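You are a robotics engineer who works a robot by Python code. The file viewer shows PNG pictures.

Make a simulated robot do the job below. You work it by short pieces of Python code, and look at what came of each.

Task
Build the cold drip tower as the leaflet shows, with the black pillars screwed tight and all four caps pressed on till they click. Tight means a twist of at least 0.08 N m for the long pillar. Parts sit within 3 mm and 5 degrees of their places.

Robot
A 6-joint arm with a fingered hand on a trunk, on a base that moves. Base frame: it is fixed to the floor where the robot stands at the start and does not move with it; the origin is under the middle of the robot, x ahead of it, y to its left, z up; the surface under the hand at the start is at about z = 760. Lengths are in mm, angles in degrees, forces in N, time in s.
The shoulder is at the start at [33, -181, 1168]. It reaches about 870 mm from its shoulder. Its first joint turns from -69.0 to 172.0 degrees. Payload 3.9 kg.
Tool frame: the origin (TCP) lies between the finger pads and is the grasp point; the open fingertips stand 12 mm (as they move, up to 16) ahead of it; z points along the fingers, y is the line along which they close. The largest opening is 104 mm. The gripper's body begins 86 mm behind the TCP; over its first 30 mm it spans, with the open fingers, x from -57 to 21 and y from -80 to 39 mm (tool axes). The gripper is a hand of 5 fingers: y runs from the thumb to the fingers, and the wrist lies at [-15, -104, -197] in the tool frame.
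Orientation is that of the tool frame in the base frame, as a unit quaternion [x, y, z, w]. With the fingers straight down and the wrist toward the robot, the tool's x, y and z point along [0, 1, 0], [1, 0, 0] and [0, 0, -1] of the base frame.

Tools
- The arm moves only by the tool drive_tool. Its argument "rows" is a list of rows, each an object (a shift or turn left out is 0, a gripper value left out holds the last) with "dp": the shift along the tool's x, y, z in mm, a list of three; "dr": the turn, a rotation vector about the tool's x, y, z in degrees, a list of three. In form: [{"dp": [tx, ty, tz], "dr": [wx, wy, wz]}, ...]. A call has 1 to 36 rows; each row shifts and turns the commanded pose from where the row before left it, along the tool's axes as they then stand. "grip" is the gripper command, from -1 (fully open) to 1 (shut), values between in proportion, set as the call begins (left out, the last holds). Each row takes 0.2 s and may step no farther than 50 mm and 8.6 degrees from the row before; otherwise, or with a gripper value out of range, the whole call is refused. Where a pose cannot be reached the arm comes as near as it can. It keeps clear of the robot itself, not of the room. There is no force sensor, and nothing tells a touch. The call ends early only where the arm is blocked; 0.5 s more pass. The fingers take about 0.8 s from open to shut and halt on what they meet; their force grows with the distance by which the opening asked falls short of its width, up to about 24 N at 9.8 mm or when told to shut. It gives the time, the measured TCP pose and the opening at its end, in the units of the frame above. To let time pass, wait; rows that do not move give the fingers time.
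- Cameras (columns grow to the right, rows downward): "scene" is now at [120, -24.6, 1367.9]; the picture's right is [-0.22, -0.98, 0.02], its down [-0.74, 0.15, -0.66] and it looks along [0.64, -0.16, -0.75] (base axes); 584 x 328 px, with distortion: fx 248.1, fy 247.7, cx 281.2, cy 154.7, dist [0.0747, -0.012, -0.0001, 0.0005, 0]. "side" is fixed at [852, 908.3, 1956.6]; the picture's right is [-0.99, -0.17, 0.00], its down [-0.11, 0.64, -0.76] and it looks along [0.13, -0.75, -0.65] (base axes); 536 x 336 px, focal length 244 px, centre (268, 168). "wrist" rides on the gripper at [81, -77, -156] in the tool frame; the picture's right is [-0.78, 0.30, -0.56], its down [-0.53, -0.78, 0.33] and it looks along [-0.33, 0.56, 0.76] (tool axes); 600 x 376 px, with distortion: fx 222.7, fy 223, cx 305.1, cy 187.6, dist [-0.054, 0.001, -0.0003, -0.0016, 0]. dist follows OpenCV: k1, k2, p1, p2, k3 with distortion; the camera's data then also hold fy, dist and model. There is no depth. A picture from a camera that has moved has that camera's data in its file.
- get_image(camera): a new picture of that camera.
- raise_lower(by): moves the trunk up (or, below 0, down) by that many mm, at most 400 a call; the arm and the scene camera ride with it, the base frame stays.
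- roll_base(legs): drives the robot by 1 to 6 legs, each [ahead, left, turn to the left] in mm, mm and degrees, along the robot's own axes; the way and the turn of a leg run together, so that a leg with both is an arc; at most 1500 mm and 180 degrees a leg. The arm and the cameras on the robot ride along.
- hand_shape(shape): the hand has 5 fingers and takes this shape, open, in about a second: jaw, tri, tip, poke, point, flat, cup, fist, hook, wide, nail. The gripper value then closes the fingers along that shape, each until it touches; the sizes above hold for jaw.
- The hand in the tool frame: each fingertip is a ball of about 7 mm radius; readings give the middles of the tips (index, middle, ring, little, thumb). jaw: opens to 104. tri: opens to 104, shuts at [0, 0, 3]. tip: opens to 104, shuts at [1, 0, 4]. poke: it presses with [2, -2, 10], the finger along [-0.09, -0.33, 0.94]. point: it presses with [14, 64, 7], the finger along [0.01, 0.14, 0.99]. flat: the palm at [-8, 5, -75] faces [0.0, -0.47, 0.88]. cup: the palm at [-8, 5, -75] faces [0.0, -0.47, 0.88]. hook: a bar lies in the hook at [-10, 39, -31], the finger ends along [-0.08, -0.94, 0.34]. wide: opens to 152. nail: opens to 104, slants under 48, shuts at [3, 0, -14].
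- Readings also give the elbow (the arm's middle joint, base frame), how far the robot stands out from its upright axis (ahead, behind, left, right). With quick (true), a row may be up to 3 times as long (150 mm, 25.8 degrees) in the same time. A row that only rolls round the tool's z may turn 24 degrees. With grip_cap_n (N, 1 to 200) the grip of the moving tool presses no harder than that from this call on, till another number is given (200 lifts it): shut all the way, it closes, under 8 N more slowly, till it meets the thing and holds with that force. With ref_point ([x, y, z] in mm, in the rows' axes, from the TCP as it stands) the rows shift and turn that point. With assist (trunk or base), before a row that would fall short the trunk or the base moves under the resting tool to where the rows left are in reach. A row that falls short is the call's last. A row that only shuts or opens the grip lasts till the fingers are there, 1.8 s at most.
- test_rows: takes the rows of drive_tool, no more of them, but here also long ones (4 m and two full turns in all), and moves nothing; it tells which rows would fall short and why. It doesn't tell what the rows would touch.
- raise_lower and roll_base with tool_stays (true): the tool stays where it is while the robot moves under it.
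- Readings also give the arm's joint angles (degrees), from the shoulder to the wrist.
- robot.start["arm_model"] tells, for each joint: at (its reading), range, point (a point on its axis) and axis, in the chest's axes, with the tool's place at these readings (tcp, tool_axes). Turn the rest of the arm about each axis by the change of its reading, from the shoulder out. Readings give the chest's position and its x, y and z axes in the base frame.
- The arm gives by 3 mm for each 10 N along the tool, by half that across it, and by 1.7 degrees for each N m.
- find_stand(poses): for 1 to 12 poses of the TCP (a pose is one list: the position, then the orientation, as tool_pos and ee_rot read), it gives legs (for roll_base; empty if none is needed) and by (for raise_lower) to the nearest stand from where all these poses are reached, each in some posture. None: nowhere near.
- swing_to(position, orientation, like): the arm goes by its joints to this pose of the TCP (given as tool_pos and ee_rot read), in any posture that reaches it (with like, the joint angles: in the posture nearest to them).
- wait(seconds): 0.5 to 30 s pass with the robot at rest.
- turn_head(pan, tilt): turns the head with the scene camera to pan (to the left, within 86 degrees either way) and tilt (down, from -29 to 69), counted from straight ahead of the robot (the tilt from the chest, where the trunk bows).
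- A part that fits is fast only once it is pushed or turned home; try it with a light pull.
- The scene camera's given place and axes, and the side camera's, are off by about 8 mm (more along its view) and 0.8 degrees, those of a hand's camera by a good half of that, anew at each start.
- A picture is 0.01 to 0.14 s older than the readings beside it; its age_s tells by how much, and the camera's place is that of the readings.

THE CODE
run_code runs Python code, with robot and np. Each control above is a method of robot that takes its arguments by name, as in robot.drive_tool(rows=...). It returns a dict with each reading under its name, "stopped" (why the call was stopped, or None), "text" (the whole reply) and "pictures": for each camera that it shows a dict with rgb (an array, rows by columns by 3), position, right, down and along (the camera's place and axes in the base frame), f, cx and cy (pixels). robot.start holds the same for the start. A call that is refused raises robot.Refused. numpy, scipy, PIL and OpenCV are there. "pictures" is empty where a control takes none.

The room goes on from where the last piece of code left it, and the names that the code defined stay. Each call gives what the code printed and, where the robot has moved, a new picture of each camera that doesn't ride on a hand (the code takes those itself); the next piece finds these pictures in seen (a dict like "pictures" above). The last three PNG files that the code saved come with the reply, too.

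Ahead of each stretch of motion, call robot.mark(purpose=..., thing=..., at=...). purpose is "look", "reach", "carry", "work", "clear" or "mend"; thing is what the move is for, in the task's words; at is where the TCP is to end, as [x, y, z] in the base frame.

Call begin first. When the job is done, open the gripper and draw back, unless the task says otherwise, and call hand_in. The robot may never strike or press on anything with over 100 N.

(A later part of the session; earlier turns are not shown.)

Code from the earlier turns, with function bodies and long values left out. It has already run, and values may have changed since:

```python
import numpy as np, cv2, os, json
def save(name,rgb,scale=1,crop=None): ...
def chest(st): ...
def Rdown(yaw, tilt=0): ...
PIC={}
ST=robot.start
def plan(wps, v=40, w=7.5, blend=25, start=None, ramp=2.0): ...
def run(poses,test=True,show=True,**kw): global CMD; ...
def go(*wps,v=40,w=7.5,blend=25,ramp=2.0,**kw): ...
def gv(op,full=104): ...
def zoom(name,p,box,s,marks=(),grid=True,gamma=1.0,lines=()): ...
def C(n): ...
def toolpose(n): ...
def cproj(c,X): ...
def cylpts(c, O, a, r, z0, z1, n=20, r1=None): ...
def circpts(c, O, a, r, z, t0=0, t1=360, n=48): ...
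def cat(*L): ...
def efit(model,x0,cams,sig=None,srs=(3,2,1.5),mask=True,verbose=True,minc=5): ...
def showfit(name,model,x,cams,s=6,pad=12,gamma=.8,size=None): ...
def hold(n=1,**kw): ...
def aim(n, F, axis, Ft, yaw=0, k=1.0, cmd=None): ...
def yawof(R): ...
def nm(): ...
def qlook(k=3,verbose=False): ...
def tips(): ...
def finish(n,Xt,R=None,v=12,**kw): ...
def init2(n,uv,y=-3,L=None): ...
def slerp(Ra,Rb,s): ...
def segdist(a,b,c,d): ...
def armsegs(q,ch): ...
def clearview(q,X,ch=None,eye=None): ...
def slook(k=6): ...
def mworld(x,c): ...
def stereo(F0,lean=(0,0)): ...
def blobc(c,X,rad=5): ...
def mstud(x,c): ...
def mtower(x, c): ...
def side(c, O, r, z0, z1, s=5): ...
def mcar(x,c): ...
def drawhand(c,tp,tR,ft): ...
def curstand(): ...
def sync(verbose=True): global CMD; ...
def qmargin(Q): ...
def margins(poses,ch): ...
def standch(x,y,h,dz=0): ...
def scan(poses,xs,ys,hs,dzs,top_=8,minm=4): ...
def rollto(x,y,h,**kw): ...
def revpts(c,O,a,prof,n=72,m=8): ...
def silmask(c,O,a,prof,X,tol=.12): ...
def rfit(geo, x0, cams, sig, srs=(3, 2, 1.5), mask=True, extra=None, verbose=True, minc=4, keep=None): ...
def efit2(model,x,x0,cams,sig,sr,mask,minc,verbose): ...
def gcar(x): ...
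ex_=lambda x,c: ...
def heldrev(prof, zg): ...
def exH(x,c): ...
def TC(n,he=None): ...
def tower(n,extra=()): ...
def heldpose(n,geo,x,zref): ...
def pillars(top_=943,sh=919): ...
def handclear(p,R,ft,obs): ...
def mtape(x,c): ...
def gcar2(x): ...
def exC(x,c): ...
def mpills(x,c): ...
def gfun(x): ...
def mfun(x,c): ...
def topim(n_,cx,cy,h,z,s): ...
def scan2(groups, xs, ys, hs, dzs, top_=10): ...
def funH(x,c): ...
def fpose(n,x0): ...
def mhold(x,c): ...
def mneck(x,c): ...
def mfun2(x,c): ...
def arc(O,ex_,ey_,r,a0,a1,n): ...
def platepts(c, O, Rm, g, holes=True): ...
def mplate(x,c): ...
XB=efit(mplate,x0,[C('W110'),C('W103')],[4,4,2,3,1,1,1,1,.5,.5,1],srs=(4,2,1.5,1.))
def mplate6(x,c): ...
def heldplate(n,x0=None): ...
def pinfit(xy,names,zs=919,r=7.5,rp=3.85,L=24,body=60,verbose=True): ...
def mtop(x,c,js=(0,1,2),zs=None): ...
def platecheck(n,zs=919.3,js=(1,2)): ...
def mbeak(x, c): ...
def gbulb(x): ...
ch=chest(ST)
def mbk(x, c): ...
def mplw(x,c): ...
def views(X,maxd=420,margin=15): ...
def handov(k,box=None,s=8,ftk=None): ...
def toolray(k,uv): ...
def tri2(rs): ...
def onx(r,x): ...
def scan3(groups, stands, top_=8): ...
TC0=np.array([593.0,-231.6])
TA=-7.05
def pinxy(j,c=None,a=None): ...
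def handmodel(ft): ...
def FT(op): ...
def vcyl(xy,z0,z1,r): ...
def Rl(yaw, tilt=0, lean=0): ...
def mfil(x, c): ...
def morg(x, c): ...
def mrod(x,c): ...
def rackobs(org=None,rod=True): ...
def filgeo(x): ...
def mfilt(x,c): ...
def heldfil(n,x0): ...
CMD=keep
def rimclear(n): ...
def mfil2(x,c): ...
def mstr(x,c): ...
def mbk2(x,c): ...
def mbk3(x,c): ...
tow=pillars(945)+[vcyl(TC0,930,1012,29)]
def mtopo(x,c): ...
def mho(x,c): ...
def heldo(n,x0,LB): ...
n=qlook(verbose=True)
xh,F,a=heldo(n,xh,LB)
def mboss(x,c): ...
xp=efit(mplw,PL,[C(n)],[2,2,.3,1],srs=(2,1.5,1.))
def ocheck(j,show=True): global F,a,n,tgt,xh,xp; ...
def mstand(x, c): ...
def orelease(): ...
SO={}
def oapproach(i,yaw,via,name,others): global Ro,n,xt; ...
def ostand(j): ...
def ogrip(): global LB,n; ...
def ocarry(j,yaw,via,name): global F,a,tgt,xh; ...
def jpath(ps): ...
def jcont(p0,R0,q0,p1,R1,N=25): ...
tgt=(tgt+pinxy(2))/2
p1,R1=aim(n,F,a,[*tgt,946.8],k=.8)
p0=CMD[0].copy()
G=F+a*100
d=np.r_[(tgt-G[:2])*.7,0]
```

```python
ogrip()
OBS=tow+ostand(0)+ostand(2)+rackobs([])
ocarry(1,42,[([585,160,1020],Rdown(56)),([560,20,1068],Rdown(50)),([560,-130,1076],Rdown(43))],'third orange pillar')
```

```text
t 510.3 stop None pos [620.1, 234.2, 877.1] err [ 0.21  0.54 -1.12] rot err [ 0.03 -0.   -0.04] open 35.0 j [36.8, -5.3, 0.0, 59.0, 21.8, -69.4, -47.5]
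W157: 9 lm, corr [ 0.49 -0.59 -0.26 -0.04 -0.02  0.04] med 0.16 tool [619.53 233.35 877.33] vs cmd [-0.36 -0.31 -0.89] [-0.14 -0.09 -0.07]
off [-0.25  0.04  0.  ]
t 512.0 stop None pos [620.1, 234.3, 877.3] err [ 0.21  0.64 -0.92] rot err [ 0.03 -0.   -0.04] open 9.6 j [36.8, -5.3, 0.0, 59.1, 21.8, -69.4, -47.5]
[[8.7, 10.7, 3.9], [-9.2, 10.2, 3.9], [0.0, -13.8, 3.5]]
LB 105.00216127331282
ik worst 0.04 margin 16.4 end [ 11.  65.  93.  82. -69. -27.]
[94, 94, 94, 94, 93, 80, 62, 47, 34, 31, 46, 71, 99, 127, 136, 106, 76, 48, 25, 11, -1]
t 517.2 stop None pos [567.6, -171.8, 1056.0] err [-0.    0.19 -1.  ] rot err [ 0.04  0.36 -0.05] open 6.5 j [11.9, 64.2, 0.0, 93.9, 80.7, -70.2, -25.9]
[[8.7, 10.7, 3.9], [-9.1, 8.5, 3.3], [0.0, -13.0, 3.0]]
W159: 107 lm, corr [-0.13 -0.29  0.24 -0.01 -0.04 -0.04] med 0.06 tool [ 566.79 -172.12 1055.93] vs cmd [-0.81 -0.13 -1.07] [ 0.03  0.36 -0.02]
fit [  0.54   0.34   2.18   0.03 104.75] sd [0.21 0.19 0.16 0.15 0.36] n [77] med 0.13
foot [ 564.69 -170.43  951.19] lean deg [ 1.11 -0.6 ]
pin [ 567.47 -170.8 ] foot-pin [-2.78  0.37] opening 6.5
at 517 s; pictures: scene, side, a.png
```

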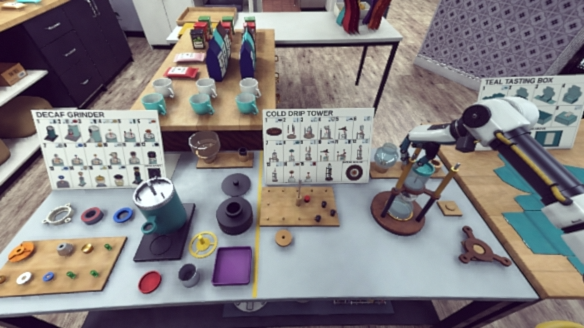

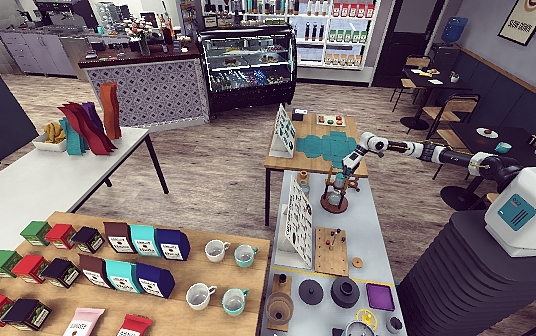

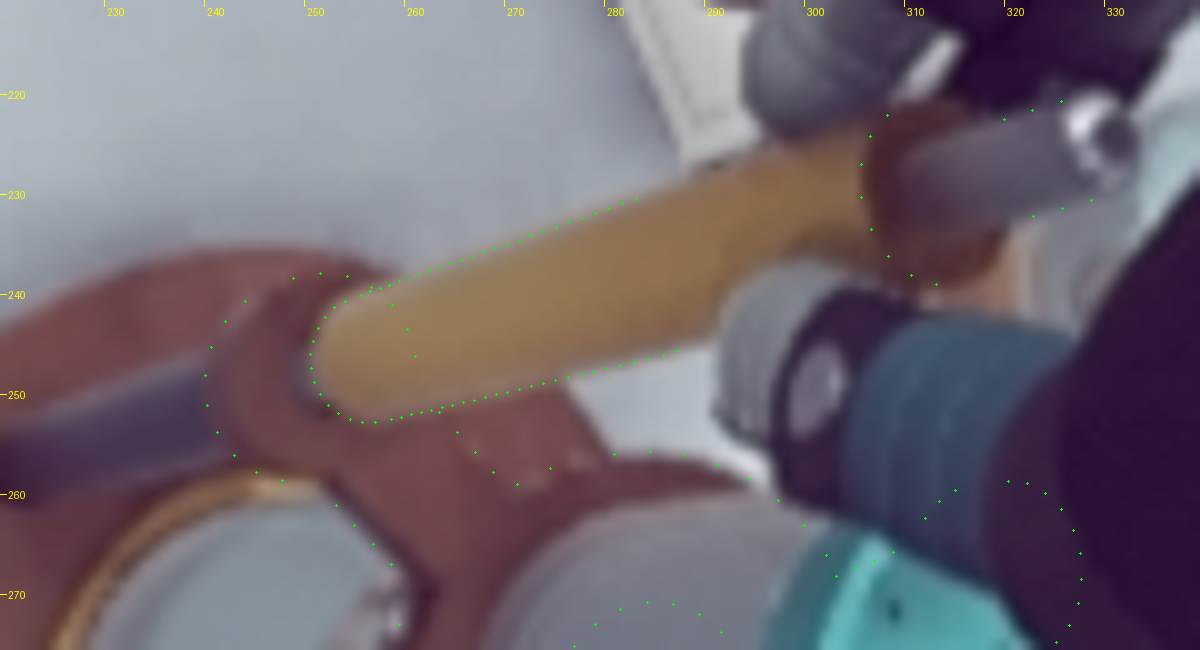

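```python
p1,R1=aim(n,F,a,[*tgt,946.8],k=.8)
go((p1,R1),v=4)
ocheck(1)
```

```text
t 518.1 stop None pos [569.2, -170.5, 1050.9] err [ 0.44  0.99 -1.74] rot err [ 0.16  0.16 -0.16] open 6.5 j [11.0, 64.1, 0.0, 94.2, 79.9, -68.6, -26.3]
W160: 111 lm, corr [ 0.26  0.4  -0.39 -0.06 -0.02 -0.05] med 0.06 tool [ 568.77 -172.54 1051.18] vs cmd [ 0.01 -1.06 -1.46] [ 0.07  0.22 -0.03]
fit [  0.42   0.48   4.07  -1.17 104.74] sd [0.22 0.19 0.16 0.15 0.36] n [77] med 0.16
foot [ 566.39 -171.05  946.4 ] lean deg [ 1.4 -0.5]
pin [ 567.46 -170.85] foot-pin [-1.07 -0.19] opening 6.5
at 518 s; pictures: scene, side, a.png
```

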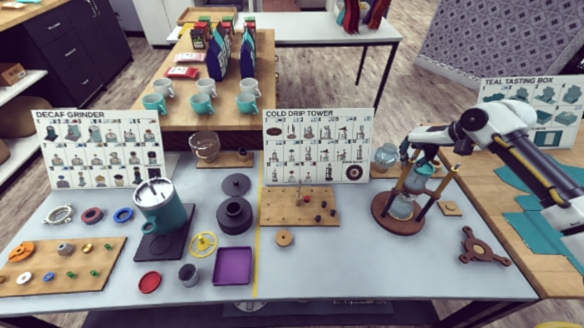

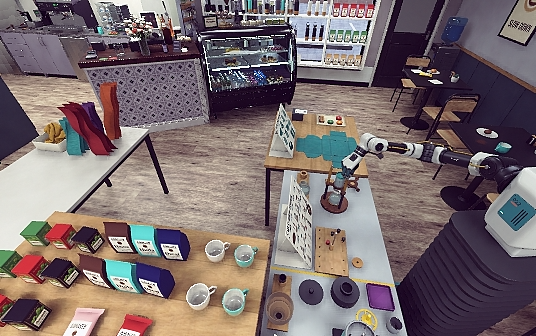

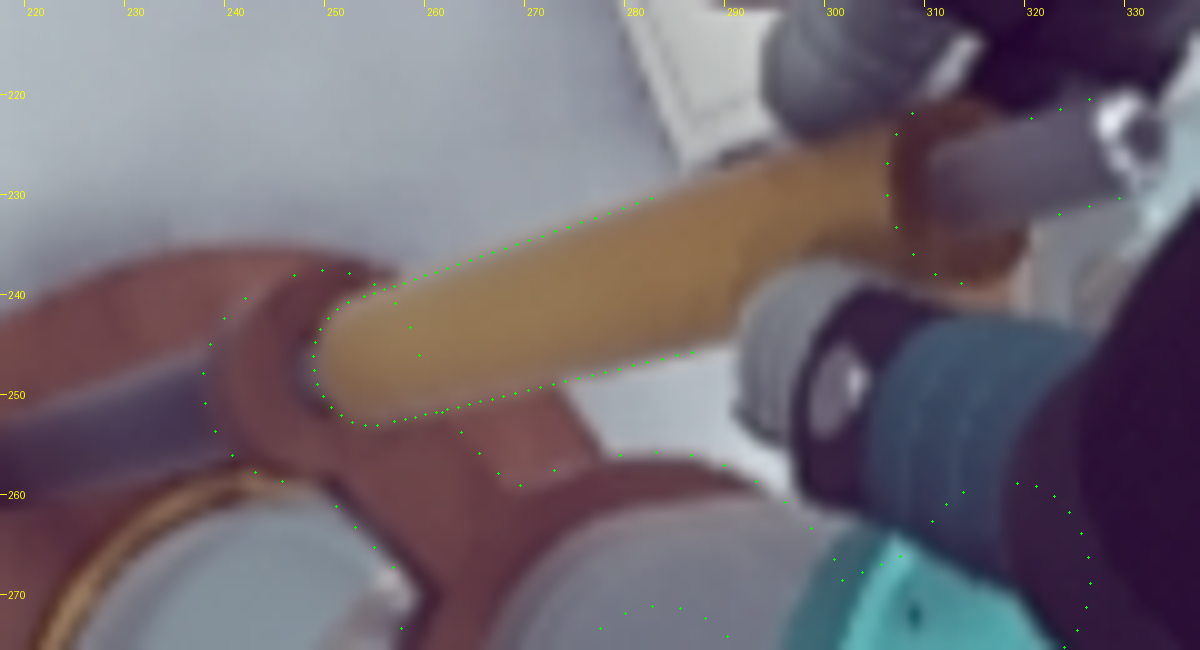

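```python
p0=CMD[0].copy();d=np.r_[(tgt-F[:2])*1.3,0]
run([(p0+d+[0,0,-.6],CMD[1]),(p0+d+[0,0,-2.8],CMD[1]),(p0+d+[0,0,-5.5],CMD[1]),(p0+d+[0,0,-8.3],CMD[1])])
ocheck(1)
```

```text
t 519.2 stop None pos [570.3, -170.3, 1042.6] err [ 0.15  0.94 -1.74] rot err [ 0.31  0.21 -0.  ] open 6.4 j [11.4, 62.5, 0.0, 93.5, 78.6, -69.0, -26.9]
W161: 107 lm, corr [ 0.46  0.14  0.31 -0.1  -0.04  0.02] med 0.07 tool [ 569.65 -171.13 1042.76] vs cmd [-0.5   0.11 -1.58] [ 0.08  0.09 -0.05]
fit [  0.5    0.55   4.52  -3.1  104.71] sd [0.22 0.2  0.16 0.14 0.36] n [75] med 0.14
foot [ 565.79 -170.58  937.98] lean deg [2.23 0.1 ]
pin [ 566.95 -170.45] foot-pin [-1.16 -0.13] opening 6.4
at 519 s; pictures: scene, side, a.png
```

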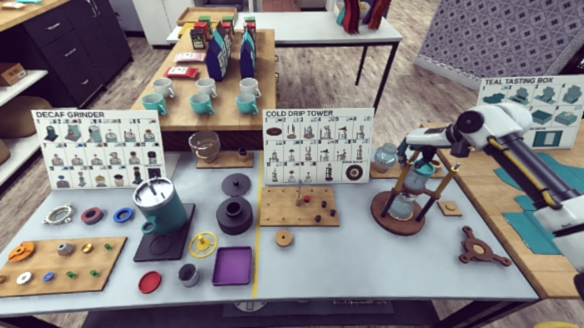

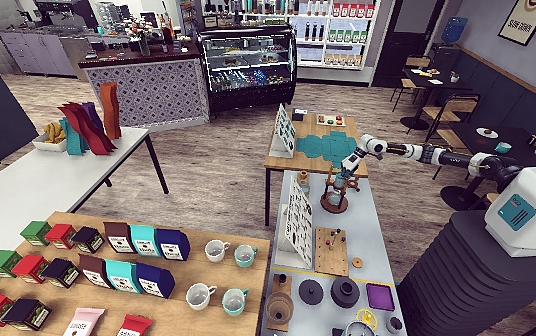

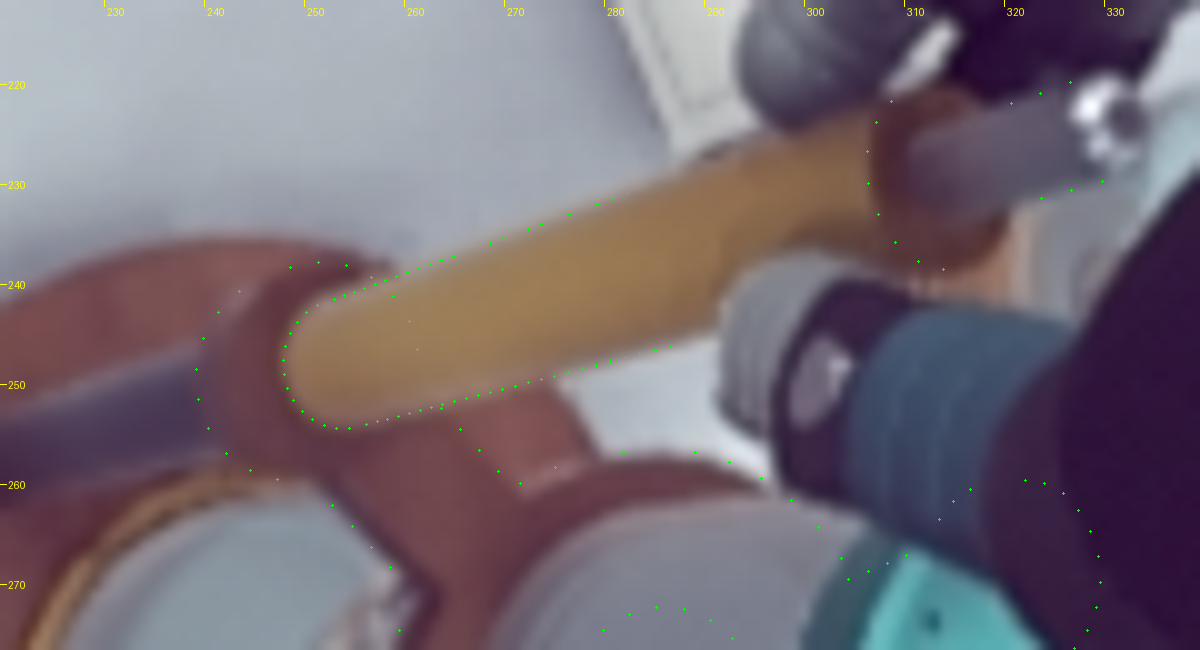

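```python
G=F+a*101;d=np.r_[(pinxy(1)-G[:2])*.9,0];print(d)
p0=CMD[0].copy()
go((p0+d+[0,0,-3.5],CMD[1]),(p0+d+[0,0,-10.0],CMD[1]),v=3,blend=2)
ocheck(1,False)
assert F[2]<930.6
SO[1]=orelease()
ch=chest(ST)
for nm_,pp,ys in [('pickB',[[458.4,-429.4,781],[458.4,-429.4,900],[458.4,-429.4,1000],[500,-380,1100]],[-86.8,-38.8,33.2,81.2]),('placeB',[[593,-231.6,1052],[593,-231.6,1100]],[-91,-43,29,77])]:
    for p in pp:
        m,Q=margins([(p,Rdown(y)) for y in ys],ch);print(nm_,p,[(y,round(mm),q.round().tolist()) for y,mm,q in zip(ys,m,Q)])
```

```text
[-2.18 -0.46  0.  ]
t 520.6 stop None pos [567.6, -170.2, 1035.0] err [-0.37  1.49  0.66] rot err [ 0.21  0.   -0.05] open 6.5 j [10.2, 62.4, 0.0, 93.4, 78.6, -67.7, -27.5]
W162: 107 lm, corr [-0.15 -0.62 -0.   -0.06  0.02 -0.04] med 0.06 tool [ 567.77 -171.26 1035.36] vs cmd [-0.2   0.43  1.01] [-0.02  0.04 -0.05]
fit [  0.36   0.76   1.51   0.38 104.53] sd [0.21 0.19 0.17 0.15 0.36] n [76] med 0.19
foot [ 568.6  -170.8   930.82] lean deg [-0.26  0.16]
pin [ 567.25 -170.5 ] foot-pin [ 1.35 -0.3 ] opening 6.5
Traceback (most recent call last):
  File "code186", line 5, in <module>
    assert F[2]<930.6
           ^^^^^^^^^^
AssertionError
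at 521 s; pictures: scene, side
```

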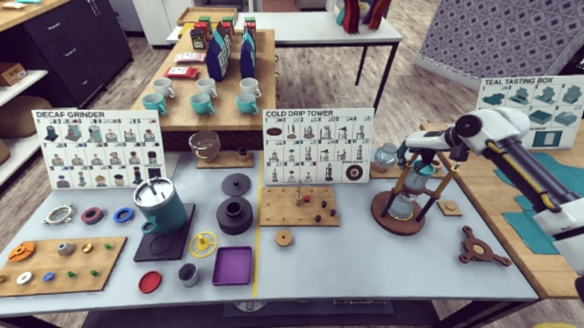

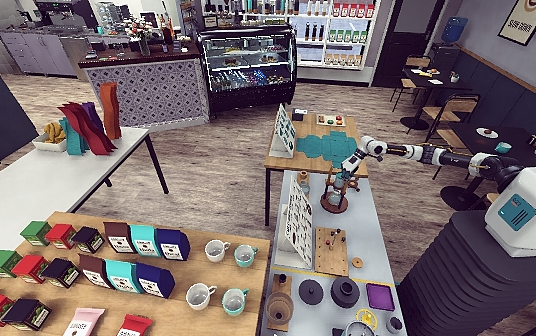

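```python
SO[1]=orelease()
n=f'W{max(int(k[1:]) for k in PIC if k[0]=="W" and k[1:].isdigit())}';print(n)
def mstand2(x,c): # foot x,y ; shoulder x,y,z
    F=np.array([x[0],x[1],929.3]);S=np.array(x[2:5]);L=np.linalg.norm(S-F);a=(S-F)/L
    return cat(cylpts(c,F,a,7.6,8,100,25),circpts(c,F,a,7.55,L,-100,100,12),cylpts(c,F,a,3.9,L+9,L+18,4))
sv=slook()
for j,nn in[(0,['W147',n,'W155']),(1,[n,sv]),(2,['W155',n,sv])]:
    x=efit(mstand2,[*pinxy(j),*pinxy(j),1043.7],[C(k) for k in nn],[.5,.5,2,2,2],srs=(3,2,1.2));print(j,x[2:4]-pinxy(j))
save('b.png',PIC[n]['rgb'],2);zoom('a.png',PIC[sv],(365,125,485,240),9,gamma=.7)
ch=chest(ST)
for nm_,pp,ys in [('pickB',[[458.4,-429.4,781],[458.4,-429.4,900],[458.4,-429.4,1000],[500,-380,1100]],[-86.8,-38.8,33.2,81.2]),('placeB',[[593,-231.6,1052],[593,-231.6,1100]],[-91,-43,29,77])]:
    for p in pp:
        m,Q=margins([(p,Rdown(y)) for y in ys],ch);print(nm_,p,[(y,round(mm),q.round().tolist()) for y,mm,q in zip(ys,m,Q) if mm>0])
```

```text
t 522.2 stop None pos [568.8, -171.4, 1032.8] err [ 0.83  0.29 -1.54] rot err [ 0.11  0.05 -0.05] open 33.7 j [10.3, 62.1, 0.0, 93.1, 78.3, -67.8, -27.7]
fit [ 568.64 -170.85  929.58   -0.79    0.26] sd [0.19 0.09 0.29 0.12 0.07] n [75] med 0.22
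W163
fit [ 658.21 -239.57  656.37 -239.63 1043.67] sd [0.35 0.37 1.32 1.29 2.  ] n [29, 0, 0] med 0.24
0 [-2.03  0.06]
fit [ 566.71 -170.92  566.   -169.76 1045.1 ] sd [0.35 0.15 0.42 0.22 0.6 ] n [34, 69] med 0.11
1 [-1.31  1.16]
fit [ 552.37 -283.82  552.94 -283.91 1044.65] sd [0.17 0.14 0.2  0.19 0.3 ] n [29, 48, 69] med 0.17
2 [-0.35  0.29]
pickB [458.4, -429.4, 781] [(-86.8, 25, [20.0, 38.0, 27.0, -2.0, -49.0, 87.0]), (-38.8, 43, [1.0, 46.0, 45.0, 32.0, -28.0, 34.0])]
pickB [458.4, -429.4, 900] [(-86.8, 41, [-1.0, 53.0, 69.0, 17.0, -74.0, 93.0]), (-38.8, 34, [-32.0, 71.0, 76.0, 36.0, -31.0, 70.0])]
pickB [458.4, -429.4, 1000] [(33.2, 45, [-3.0, 79.0, 48.0, 119.0, -66.0, -72.0])]
pickB [500, -380, 1100] [(-86.8, 14, [6.0, 70.0, 90.0, 33.0, -101.0, 95.0])]
placeB [593, -231.6, 1052] [(-91, 7, [39.0, 28.0, 69.0, -16.0, -108.0, 81.0]), (-43, 25, [20.0, 43.0, 92.0, 13.0, -90.0, 52.0]), (29, 46, [17.0, 62.0, 83.0, 74.0, -69.0, -23.0]), (77, 10, [60.0, 45.0, 34.0, 59.0, -105.0, -92.0])]
placeB [593, -231.6, 1100] [(-91, 2, [43.0, 29.0, 71.0, -17.0, -113.0, 77.0]), (-43, 19, [24.0, 45.0, 95.0, 15.0, -96.0, 51.0]), (29, 42, [20.0, 65.0, 85.0, 76.0, -73.0, -20.0]), (77, 5, [61.0, 47.0, 41.0, 61.0, -110.0, -86.0])]
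at 522 s; pictures: scene, side, b.png, a.png
```

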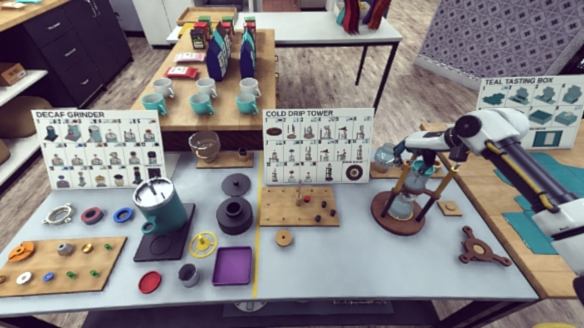

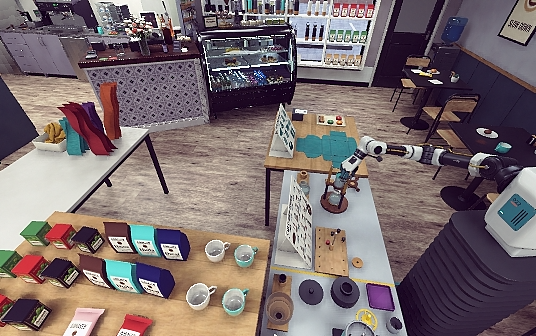

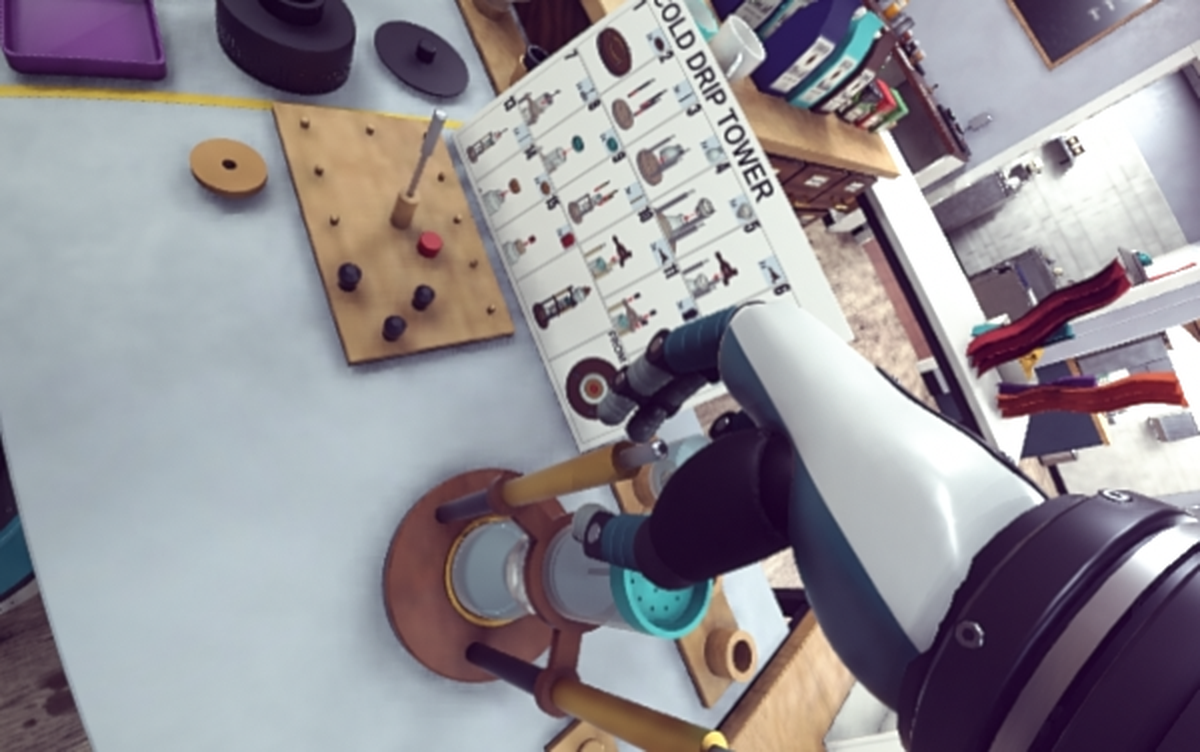

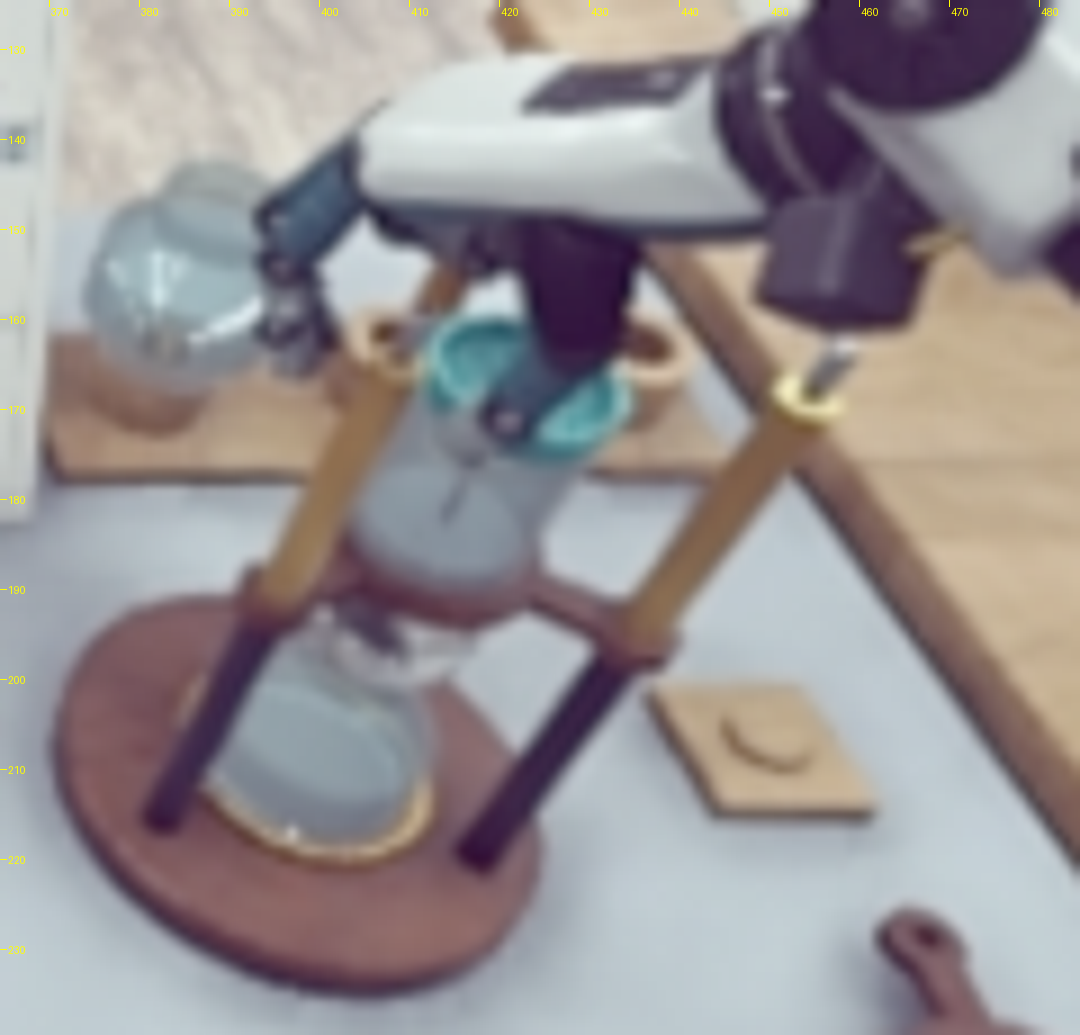

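```python
_qm=qmargin
def qmargin(Q):
    m=_qm(Q);return np.nan_to_num(np.minimum(m,np.where(np.isnan(Q[:,1]),-1,80-Q[:,1])),nan=-1)
Y2=[(y,0) for y in(-40,-20,0,20,40,60,80)]
G3=[('plB',[[458,-429,780],[458,-429,900],[458,-429,1000]],[(-2.8+d,0) for d in(-84,84)]),('plBt',[[593,-231.6,1052],[593,-231.6,1095]],[(-7+d,0) for d in(-84,-36,36,84)]),
    ('cap',[[555,56,790],[612,29,790],[576,2,790]],Y2)]+[(f'c{j}',[[*pinxy(j),1070],[*pinxy(j),1100]],Y2) for j in range(3)]+[
    ('bulb',[[802,-234.6,893],[802,-234.6,960]],[(y,0) for y in(-20,-10,0,10,20)]),('bulbt',[[593,-231.6,1138],[593,-231.6,1190]],Y2)]
stands=[(15,y,h,dz) for y in(-100,-30,40,110,196) for h in(0,13,26) for dz in(0,-60)]
res=scan3(G3,stands,10)
```

```text
-1 7 (15, 40, 13, 0) plB:8@(-86.8, 0) plBt:29@(29, 0) cap:10@(60, 0) c0:26@(20, 0) c1:22@(40, 0) c2:18@(-20, 0) bulb:-1@(-20, 0) bulbt:16@(40, 0)
-1 7 (15, 196, 0, -60) plB:18@(-86.8, 0) plBt:17@(29, 0) cap:18@(60, 0) c0:28@(-20, 0) c1:14@(20, 0) c2:23@(0, 0) bulb:-1@(-20, 0) bulbt:9@(0, 0)
-1 6 (15, -100, 0, 0) plB:11@(81.2, 0) plBt:13@(29, 0) cap:-1@(-40, 0) c0:21@(40, 0) c1:5@(40, 0) c2:10@(20, 0) bulb:-1@(-20, 0) bulbt:6@(0, 0)
-1 6 (15, -100, 26, -60) plB:-1@(-86.8, 0) plBt:21@(29, 0) cap:12@(80, 0) c0:20@(40, 0) c1:16@(60, 0) c2:-1@(-40, 0) bulb:36@(0, 0) bulbt:12@(60, 0)
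-1 6 (15, -30, 0, 0) plB:6@(-86.8, 0) plBt:14@(29, 0) cap:-1@(-40, 0) c0:25@(20, 0) c1:10@(20, 0) c2:14@(-20, 0) bulb:-1@(-20, 0) bulbt:9@(-40, 0)
-1 6 (15, -30, 13, 0) plB:-1@(-86.8, 0) plBt:19@(29, 0) cap:5@(60, 0) c0:22@(20, 0) c1:12@(40, 0) c2:27@(40, 0) bulb:-1@(-20, 0) bulbt:7@(40, 0)
-1 6 (15, -30, 26, 0) plB:-1@(-86.8, 0) plBt:11@(77, 0) cap:18@(80, 0) c0:25@(0, 0) c1:19@(80, 0) c2:5@(-40, 0) bulb:-1@(-20, 0) bulbt:11@(80, 0)
-1 6 (15, -30, 26, -60) plB:-1@(-86.8, 0) plBt:7@(77, 0) cap:17@(80, 0) c0:22@(60, 0) c1:15@(80, 0) c2:-1@(-40, 0) bulb:36@(0, 0) bulbt:10@(80, 0)
-1 6 (15, 40, 0, 0) plB:9@(-86.8, 0) plBt:17@(-43, 0) cap:-1@(60, 0) c0:27@(0, 0) c1:14@(0, 0) c2:18@(20, 0) bulb:-1@(-20, 0) bulbt:8@(-40, 0)
-1 6 (15, 40, 13, -60) plB:-1@(-86.8, 0) plBt:22@(29, 0) cap:14@(80, 0) c0:18@(20, 0) c1:15@(40, 0) c2:14@(60, 0) bulb:-1@(-20, 0) bulbt:7@(40, 0)
at 522 s; pictures: none, as the robot has not moved
```

```python
tow2=tow+ostand(0)+ostand(1)+ostand(2)
psiB=XB[3]-84;RB=Rdown(psiB);xyB=np.array([458.4,-429.4]);p0=CMD[0].copy()
robot.mark(purpose='reach',thing='second three-armed plate',at=[*xyB,781])
up=plan([(p0+[0,0,52],CMD[1])],v=24,ramp=1)
ps=plan([([585,-205,1102],Rdown(18)),([600,-290,1105],Rdown(-25)),([555,-385,1075],Rdown(-64)),([478,-425,950],Rdown(-84)),([*xyB,860],RB),([*xyB,808],RB)],v=40,w=8.2,blend=25,start=up[-1])
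J=jpath(up+ps);print(J.round(0));print([round(handclear(p,R,FT(90),tow2)[0]) for p,R in ps])
```

```text
[[ 568. -172. 1049.   11.   64.   94.   80.  -68.  -27.    0.]
 [ 568. -172. 1071.   12.   66.   95.   82.  -69.  -25.    0.]
 [ 568. -172. 1086.   13.   67.   95.   83.  -70.  -24.    0.]
 [ 570. -176. 1088.   12.   68.   96.   82.  -69.  -21.    0.]
 [ 575. -185. 1093.   11.   69.   96.   78.  -67.  -14.    0.]
 [ 581. -196. 1098.   10.   70.   97.   74.  -66.   -5.    0.]
 [ 586. -209. 1102.   10.   70.   97.   68.  -66.    4.    0.]
 [ 589. -225. 1103.    9.   70.   97.   63.  -65.   13.    0.]
 [ 591. -241. 1103.    9.   69.   96.   58.  -67.   21.    0.]
 [ 594. -257. 1104.   11.   67.   95.   52.  -69.   27.    0.]
 [ 597. -273. 1104.   14.   64.   92.   45.  -73.   32.    0.]
 [ 598. -290. 1104.   17.   62.   90.   39.  -77.   37.    0.]
 [ 591. -309. 1099.   15.   62.   89.   36.  -78.   44.    0.]
 [ 582. -329. 1093.   14.   63.   88.   33.  -79.   51.    0.]
 [ 572. -349. 1087.   14.   62.   86.   30.  -81.   58.    0.]
 [ 563. -368. 1080.   14.   62.   83.   27.  -84.   63.    0.]
 [ 550. -386. 1066.   13.   61.   80.   25.  -85.   69.    0.]
 [ 530. -398. 1034.    7.   62.   80.   25.  -83.   77.    0.]
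 [ 510. -408. 1002.    2.   62.   79.   25.  -81.   83.    0.]
 [ 490. -419.  969.   -0.   60.   76.   23.  -80.   88.    0.]
 [ 475. -426.  933.   -1.   56.   72.   20.  -77.   91.    0.]
 [ 466. -428.  895.    1.   51.   66.   15.  -73.   90.    0.]
 [ 459. -429.  856.    5.   47.   58.   10.  -68.   90.    0.]
 [ 458. -429.  824.    9.   43.   48.    6.  -62.   88.    0.]
 [ 458. -429.  808.   12.   41.   42.    3.  -58.   88.    0.]]
[42, 44, 52, 42, 29, 28, 30, 34, 29, 21, 18, 23, 34, 46, 56, 67, 47, 33, 29, 31, 31, 31]
at 522 s; pictures: none, as the robot has not moved
```

```python
run(up[:-1]+[up[-1]],show=False)
run(ps,grip=gv(88))
n=qlook(verbose=True);print(tips())
xB=efit(mplate6,[458.4,-429.4,782.3,-2.8,0,0],[C(n)],[3,3,.5,2,.1,.1],srs=(3,1.5,1.))
showfit('a.png',mplate6,xB,[C(n)],size=900)
save('b.png',PIC[n]['rgb'],2)
```

```text
t 528.2 stop None pos [458.8, -428.2, 805.9] err [ 0.4  1.2 -2.1] rot err [0.11 0.12 0.08] open 87.4 j [11.3, 41.1, 0.0, 43.8, 3.5, -59.0, 88.5]
W164: 8 lm, corr [-0.37  0.06 -0.03 -0.02  0.03 -0.06] med 0.27 tool [ 459.21 -427.74  806.49] vs cmd [ 0.81  1.66 -1.51] [0.21 0.15 0.01]
[[9.9, 51.0, 4.3], [-9.5, 50.6, 3.7], [0.3, -51.8, 3.6]]
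fit [ 459.12 -430.    782.81   -2.14   -0.01   -0.02] sd [0.08 0.09 0.19 0.09 0.1  0.1 ] n [59] med 0.1
at 528 s; pictures: scene, side, a.png, b.png
```

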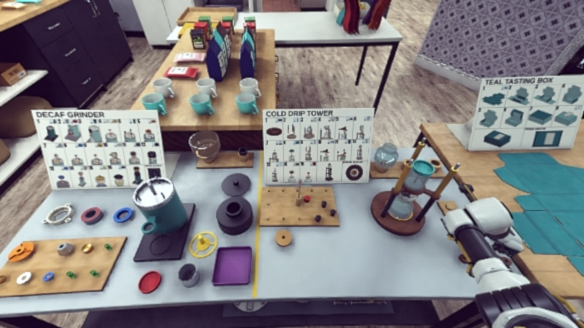

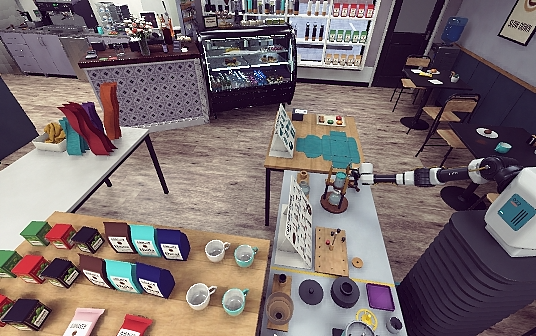

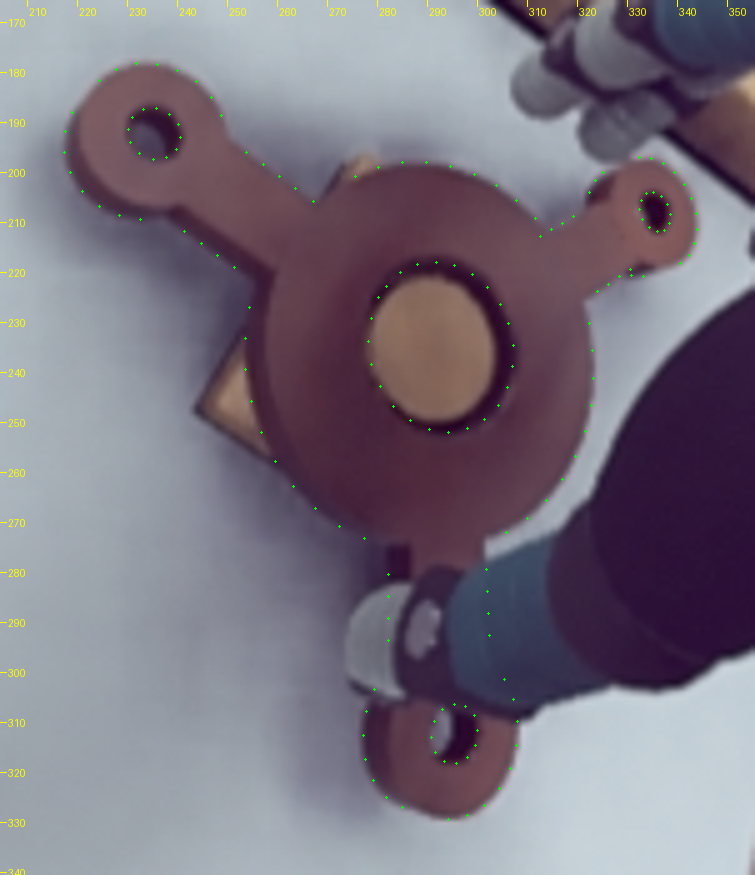

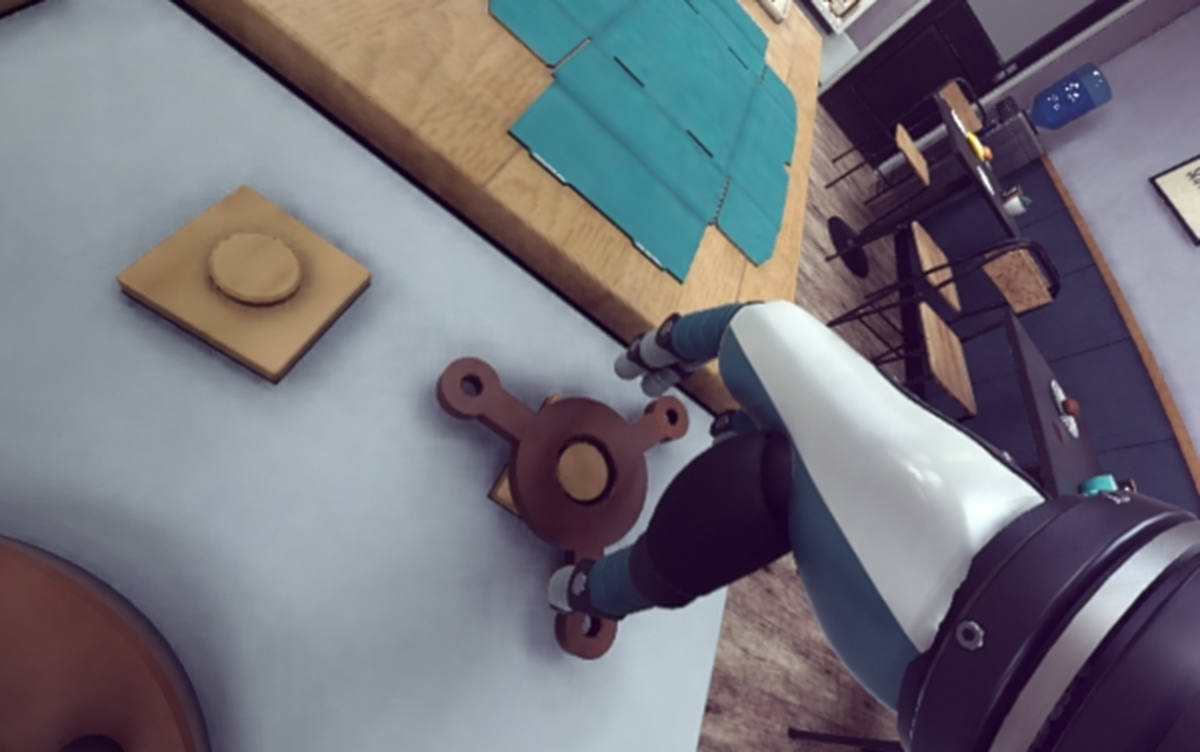

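```python
RB=Rdown(xB[3]-84)
finish(n,np.r_[xB[:2],781.6]-RB@[0,.4,0],R=RB,v=12)
n=qlook(verbose=True);tp,tR=toolpose(n)
xB=efit(mplate6,xB,[C(n)],[2,2,.5,2,.1,.1],srs=(2.5,1.5,1.));e=tR.T@(xB[:3]-tp);print('plate in tool',e)
assert abs(e[2]+1.2)<1.8 and np.linalg.norm(e[:2])<2.5
hold(1,grip=1,grip_cap_n=12);print(tips())
n=qlook(verbose=True);tp,tR=toolpose(n)
xB=efit(mplate6,xB,[C(n)],[2,2,.5,2,.1,.1],srs=(2.5,1.5,1.));off=tR.T@(xB[:3]-tp);dpsi=yawof(tR)-xB[3]+120;print(off,dpsi)
showfit('a.png',mplate6,xB,[C(n)],size=900)
```

```text
t 530.2 stop None pos [457.9, -431.5, 782.4] err [-0.38 -0.24 -0.71] rot err [-0.14  0.26 -0.29] open 87.4 j [17.7, 38.4, 0.0, 31.0, -1.5, -50.9, 87.8]
W165: 5 lm, corr [-0.05 -0.28  0.09  0.01 -0.03 -0.02] med 0.28 tool [ 458.16 -430.41  781.4 ] vs cmd [-0.12  0.85 -1.72] [-0.06  0.39 -0.2 ]
fit [ 459.26 -429.75  782.58   -2.25   -0.06   -0.05] sd [0.08 0.08 0.15 0.08 0.1  0.1 ] n [64] med 0.19
plate in tool [ 1.13 -0.58 -1.2 ]
t 531.5 stop None pos [458.4, -431.5, 782.8] err [ 0.12 -0.24 -0.31] rot err [-0.14  0.26 -0.29] open 65.1 j [17.7, 38.4, 0.0, 31.0, -1.5, -50.9, 87.8]
[[9.3, 40.4, 4.1], [-8.0, 41.0, 3.7], [-0.5, -38.3, 3.4]]
W166: 6 lm, corr [-0.18 -0.24  0.07  0.01 -0.01 -0.01] med 0.44 tool [ 458.47 -430.48  781.72] vs cmd [ 0.19  0.78 -1.4 ] [-0.05  0.36 -0.16]
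fit [ 459.8  -431.87  782.71   -2.55   -0.07   -0.07] sd [0.08 0.08 0.15 0.08 0.1  0.1 ] n [60] med 0.18
[ 1.24  1.48 -1.  ] 36.227701832064014
at 532 s; pictures: scene, side, a.png
```

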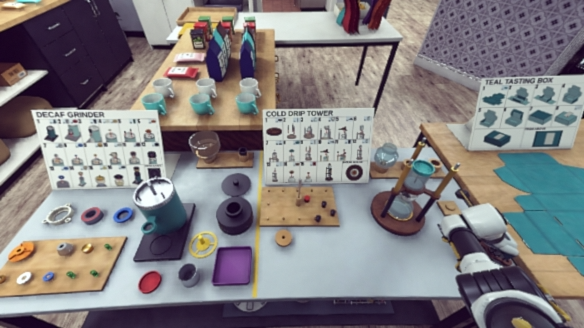

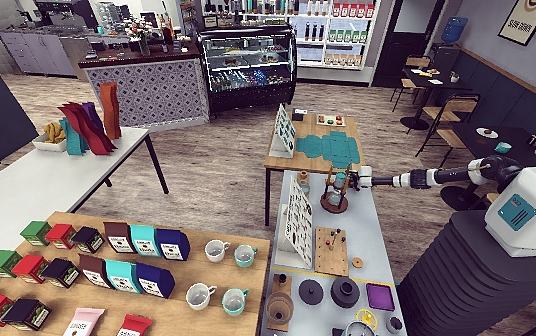

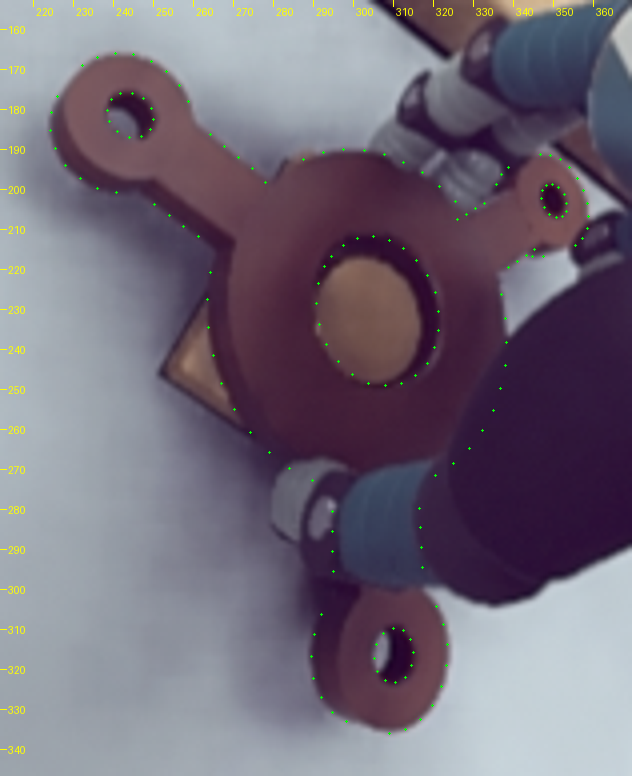

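```python
Rp=Rdown(TA+dpsi);Xh=np.r_[TC0,1088.]-(Rp@off)*[1,1,0]
robot.mark(purpose='carry',thing='second three-armed plate',at=[593,-231.6,1053])
p0=CMD[0].copy()
ps=plan([(p0+[0,0,22],CMD[1])],v=8,ramp=1)[:-1]
ps+=plan([(p0+[2,0,80],CMD[1]),([482,-432,965],Rdown(-82)),([548,-415,1085],Rdown(-62)),([597,-320,1112],Rdown(-25)),([594,-240,1110],Rdown(20)),(Xh+[0,0,12],Rp),(Xh,Rp)],v=36,w=7.8,blend=22,start=ps[-1])
J=jpath(ps);print(J[:,-1].max(),J[:,4].max())
def plateclear(p,R,obs):
    O=p+R@off-[0,0,5];ang=np.radians(yawof(R)-dpsi)
    return min(segdist(O,O+66*np.array([np.cos(ang+k*2.094),np.sin(ang+k*2.094),0]),c_,d_)-13-r2 for k in range(3) for c_,d_,r2 in obs)
print([round(plateclear(p,R,tow2)) for p,R in ps]);print([round(handclear(p,R,FT(68),tow2)[0]) for p,R in ps])
assert J[:,-1].max()<.5
run(ps);assert ST['opening']>55
n=qlook(verbose=True);print(tips());tp,tR=toolpose(n)
xB=efit(mplate6,np.r_[tp+tR@off,yawof(tR)-dpsi,0,0],[C(n)],[1.5,1.5,.3,2,.1,.1],srs=(2.5,1.5,1.))
showfit('a.png',mplate6,xB,[C(n)],size=1200,pad=40)
```

```text
0.04607234747639288 70.5230873777019
[133, 133, 133, 133, 132, 130, 125, 121, 114, 104, 95, 91, 81, 68, 55, 45, 38, 34, 30, 27, 26, 25, 23, 14, 3]
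[32, 32, 32, 32, 32, 31, 33, 44, 62, 85, 84, 84, 74, 59, 48, 40, 36, 34, 33, 33, 35, 37, 35, 32, 25]
t 537.9 stop None pos [592.5, -234.1, 1085.8] err [ 0.19 -0.7  -2.2 ] rot err [ 0.2  -0.12  0.15] open 64.6 j [18.3, 65.5, 0.0, 85.3, 76.8, -71.4, -20.7]
W167: 140 lm, corr [ 0.15 -0.02  0.16  0.03  0.03  0.05] med 0.06 tool [ 591.68 -235.12 1086.89] vs cmd [-0.63 -1.72 -1.11] [-0.07 -0.05  0.14]
[[9.2, 40.5, 4.1], [-9.5, 38.7, 3.6], [-0.5, -38.3, 3.4]]
fit [ 592.02 -233.26 1087.53   -6.81   -0.01   -0.  ] sd [0.08 0.07 0.14 0.08 0.1  0.1 ] n [63] med 0.17
at 538 s; pictures: scene, side, a.png
```

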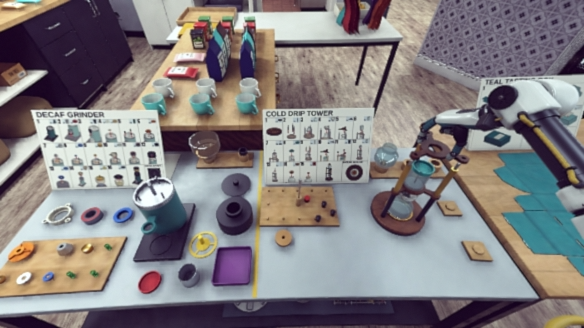

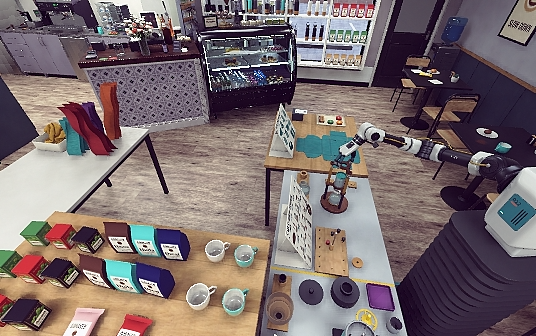

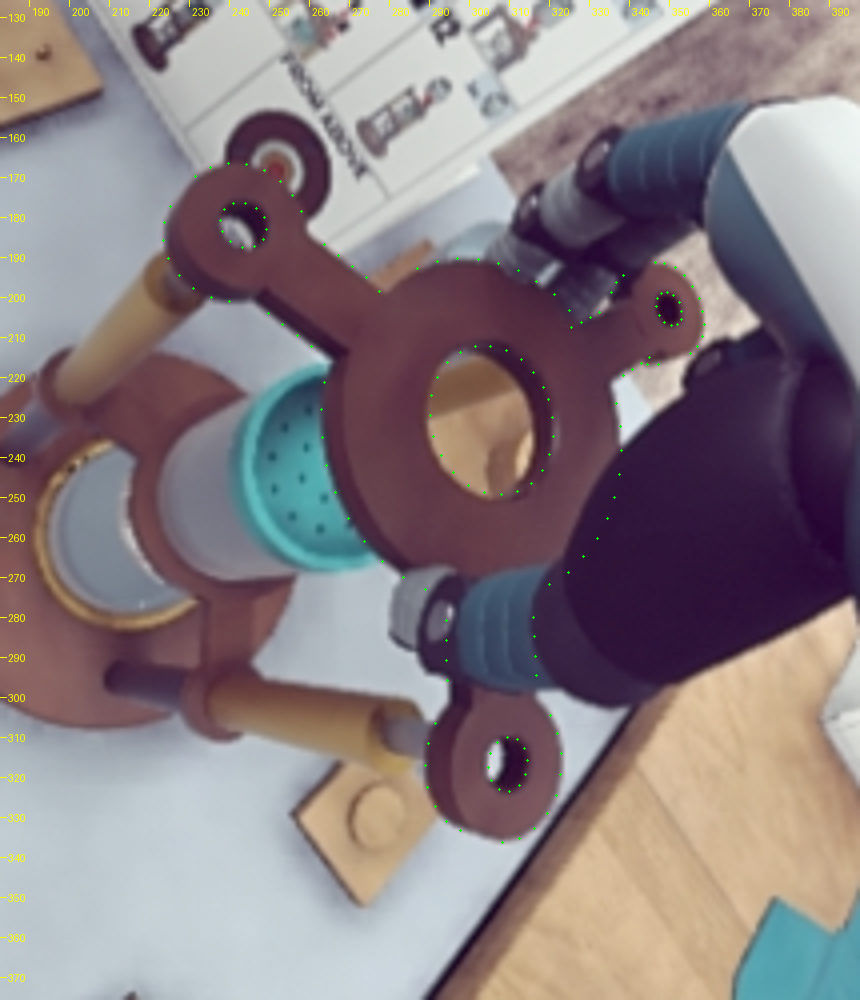

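```python
ZS=1044.2
def mot(x,c):
    S=np.array([x[0],x[1],ZS]);F=np.array([x[2],x[3],929.3]);a=(S-F)/np.linalg.norm(S-F)
    return cat(cylpts(c,S,a,7.6,-95,-4,22),circpts(c,S,a,7.55,0,-85,85,12))
def topcheck(n,js=(1,2)):
    tp,tR=toolpose(n)
    xB=efit(mplate6,np.r_[tp+tR@off,yawof(tR)-dpsi,0,0],[C(n)],[1.5,1.5,.3,2,.1,.1],srs=(2.5,1.5,1.));out=[]
    for j in js:
        x=efit(mot,[*pinxy(j),*pinxy(j)],[C(n)],[1,1,.4,.4],srs=(2.5,1.5,1.));out.append(x)
        print(j,'top',x[:2],'hole-top',pinxy(j,xB[:2],xB[3])-x[:2])
    print('hole0-nominal',pinxy(0,xB[:2],xB[3])-pinxy(0))
    showfit('a.png',lambda _,c:cat(mplate6(xB,c),*[mot(x,c) for x in out]),None,[C(n)],size=1300,pad=8)
    return xB,out
xB,tops=topcheck(n)
print(SO[0],pinxy(0))
for nn in (['W147'],['W151','W152','W153','W154','W155'],['W159','W160','W162']):
    print([ (k,cproj(C(k),np.array([[*pinxy(0),1044]]))[0].round()) for k in nn])
sv=slook();x=efit(mot,[*pinxy(0),*pinxy(0)],[C('W147')],[1,1,.4,.4],srs=(2.5,1.5,1.),mask=False)
```

```text
fit [ 592.02 -233.26 1087.53   -6.81   -0.01   -0.  ] sd [0.08 0.07 0.14 0.08 0.1  0.1 ] n [63] med 0.17
fit [ 566.77 -170.82  567.17 -171.1 ] sd [0.12 0.09 0.37 0.17] n [56] med 0.13
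1 top [ 566.77 -170.82] hole-top [-0.71 -1.86]
fit [ 552.52 -283.53  552.96 -284.16] sd [0.56 0.71 0.29 0.33] n [27] med 0.16
2 top [ 552.52 -283.53] hole-top [ 0.01 -2.5 ]
hole0-nominal [-0.95 -1.39]
[ 657.45 -239.14  929.48    0.13   -0.5 ] [ 658.4  -239.69]
[('W147', array([316., 227.]))]
[('W151', array([356., 176.])), ('W152', array([360., 178.])), ('W153', array([364., 175.])), ('W154', array([370., 172.])), ('W155', array([371., 171.]))]
[('W159', array([383., 262.])), ('W160', array([384., 262.])), ('W162', array([396., 262.]))]
fit [ 657.61 -239.78  657.84 -239.82] sd [0.11 0.12 0.28 0.3 ] n [55] med 0.19
at 538 s; pictures: a.png
```

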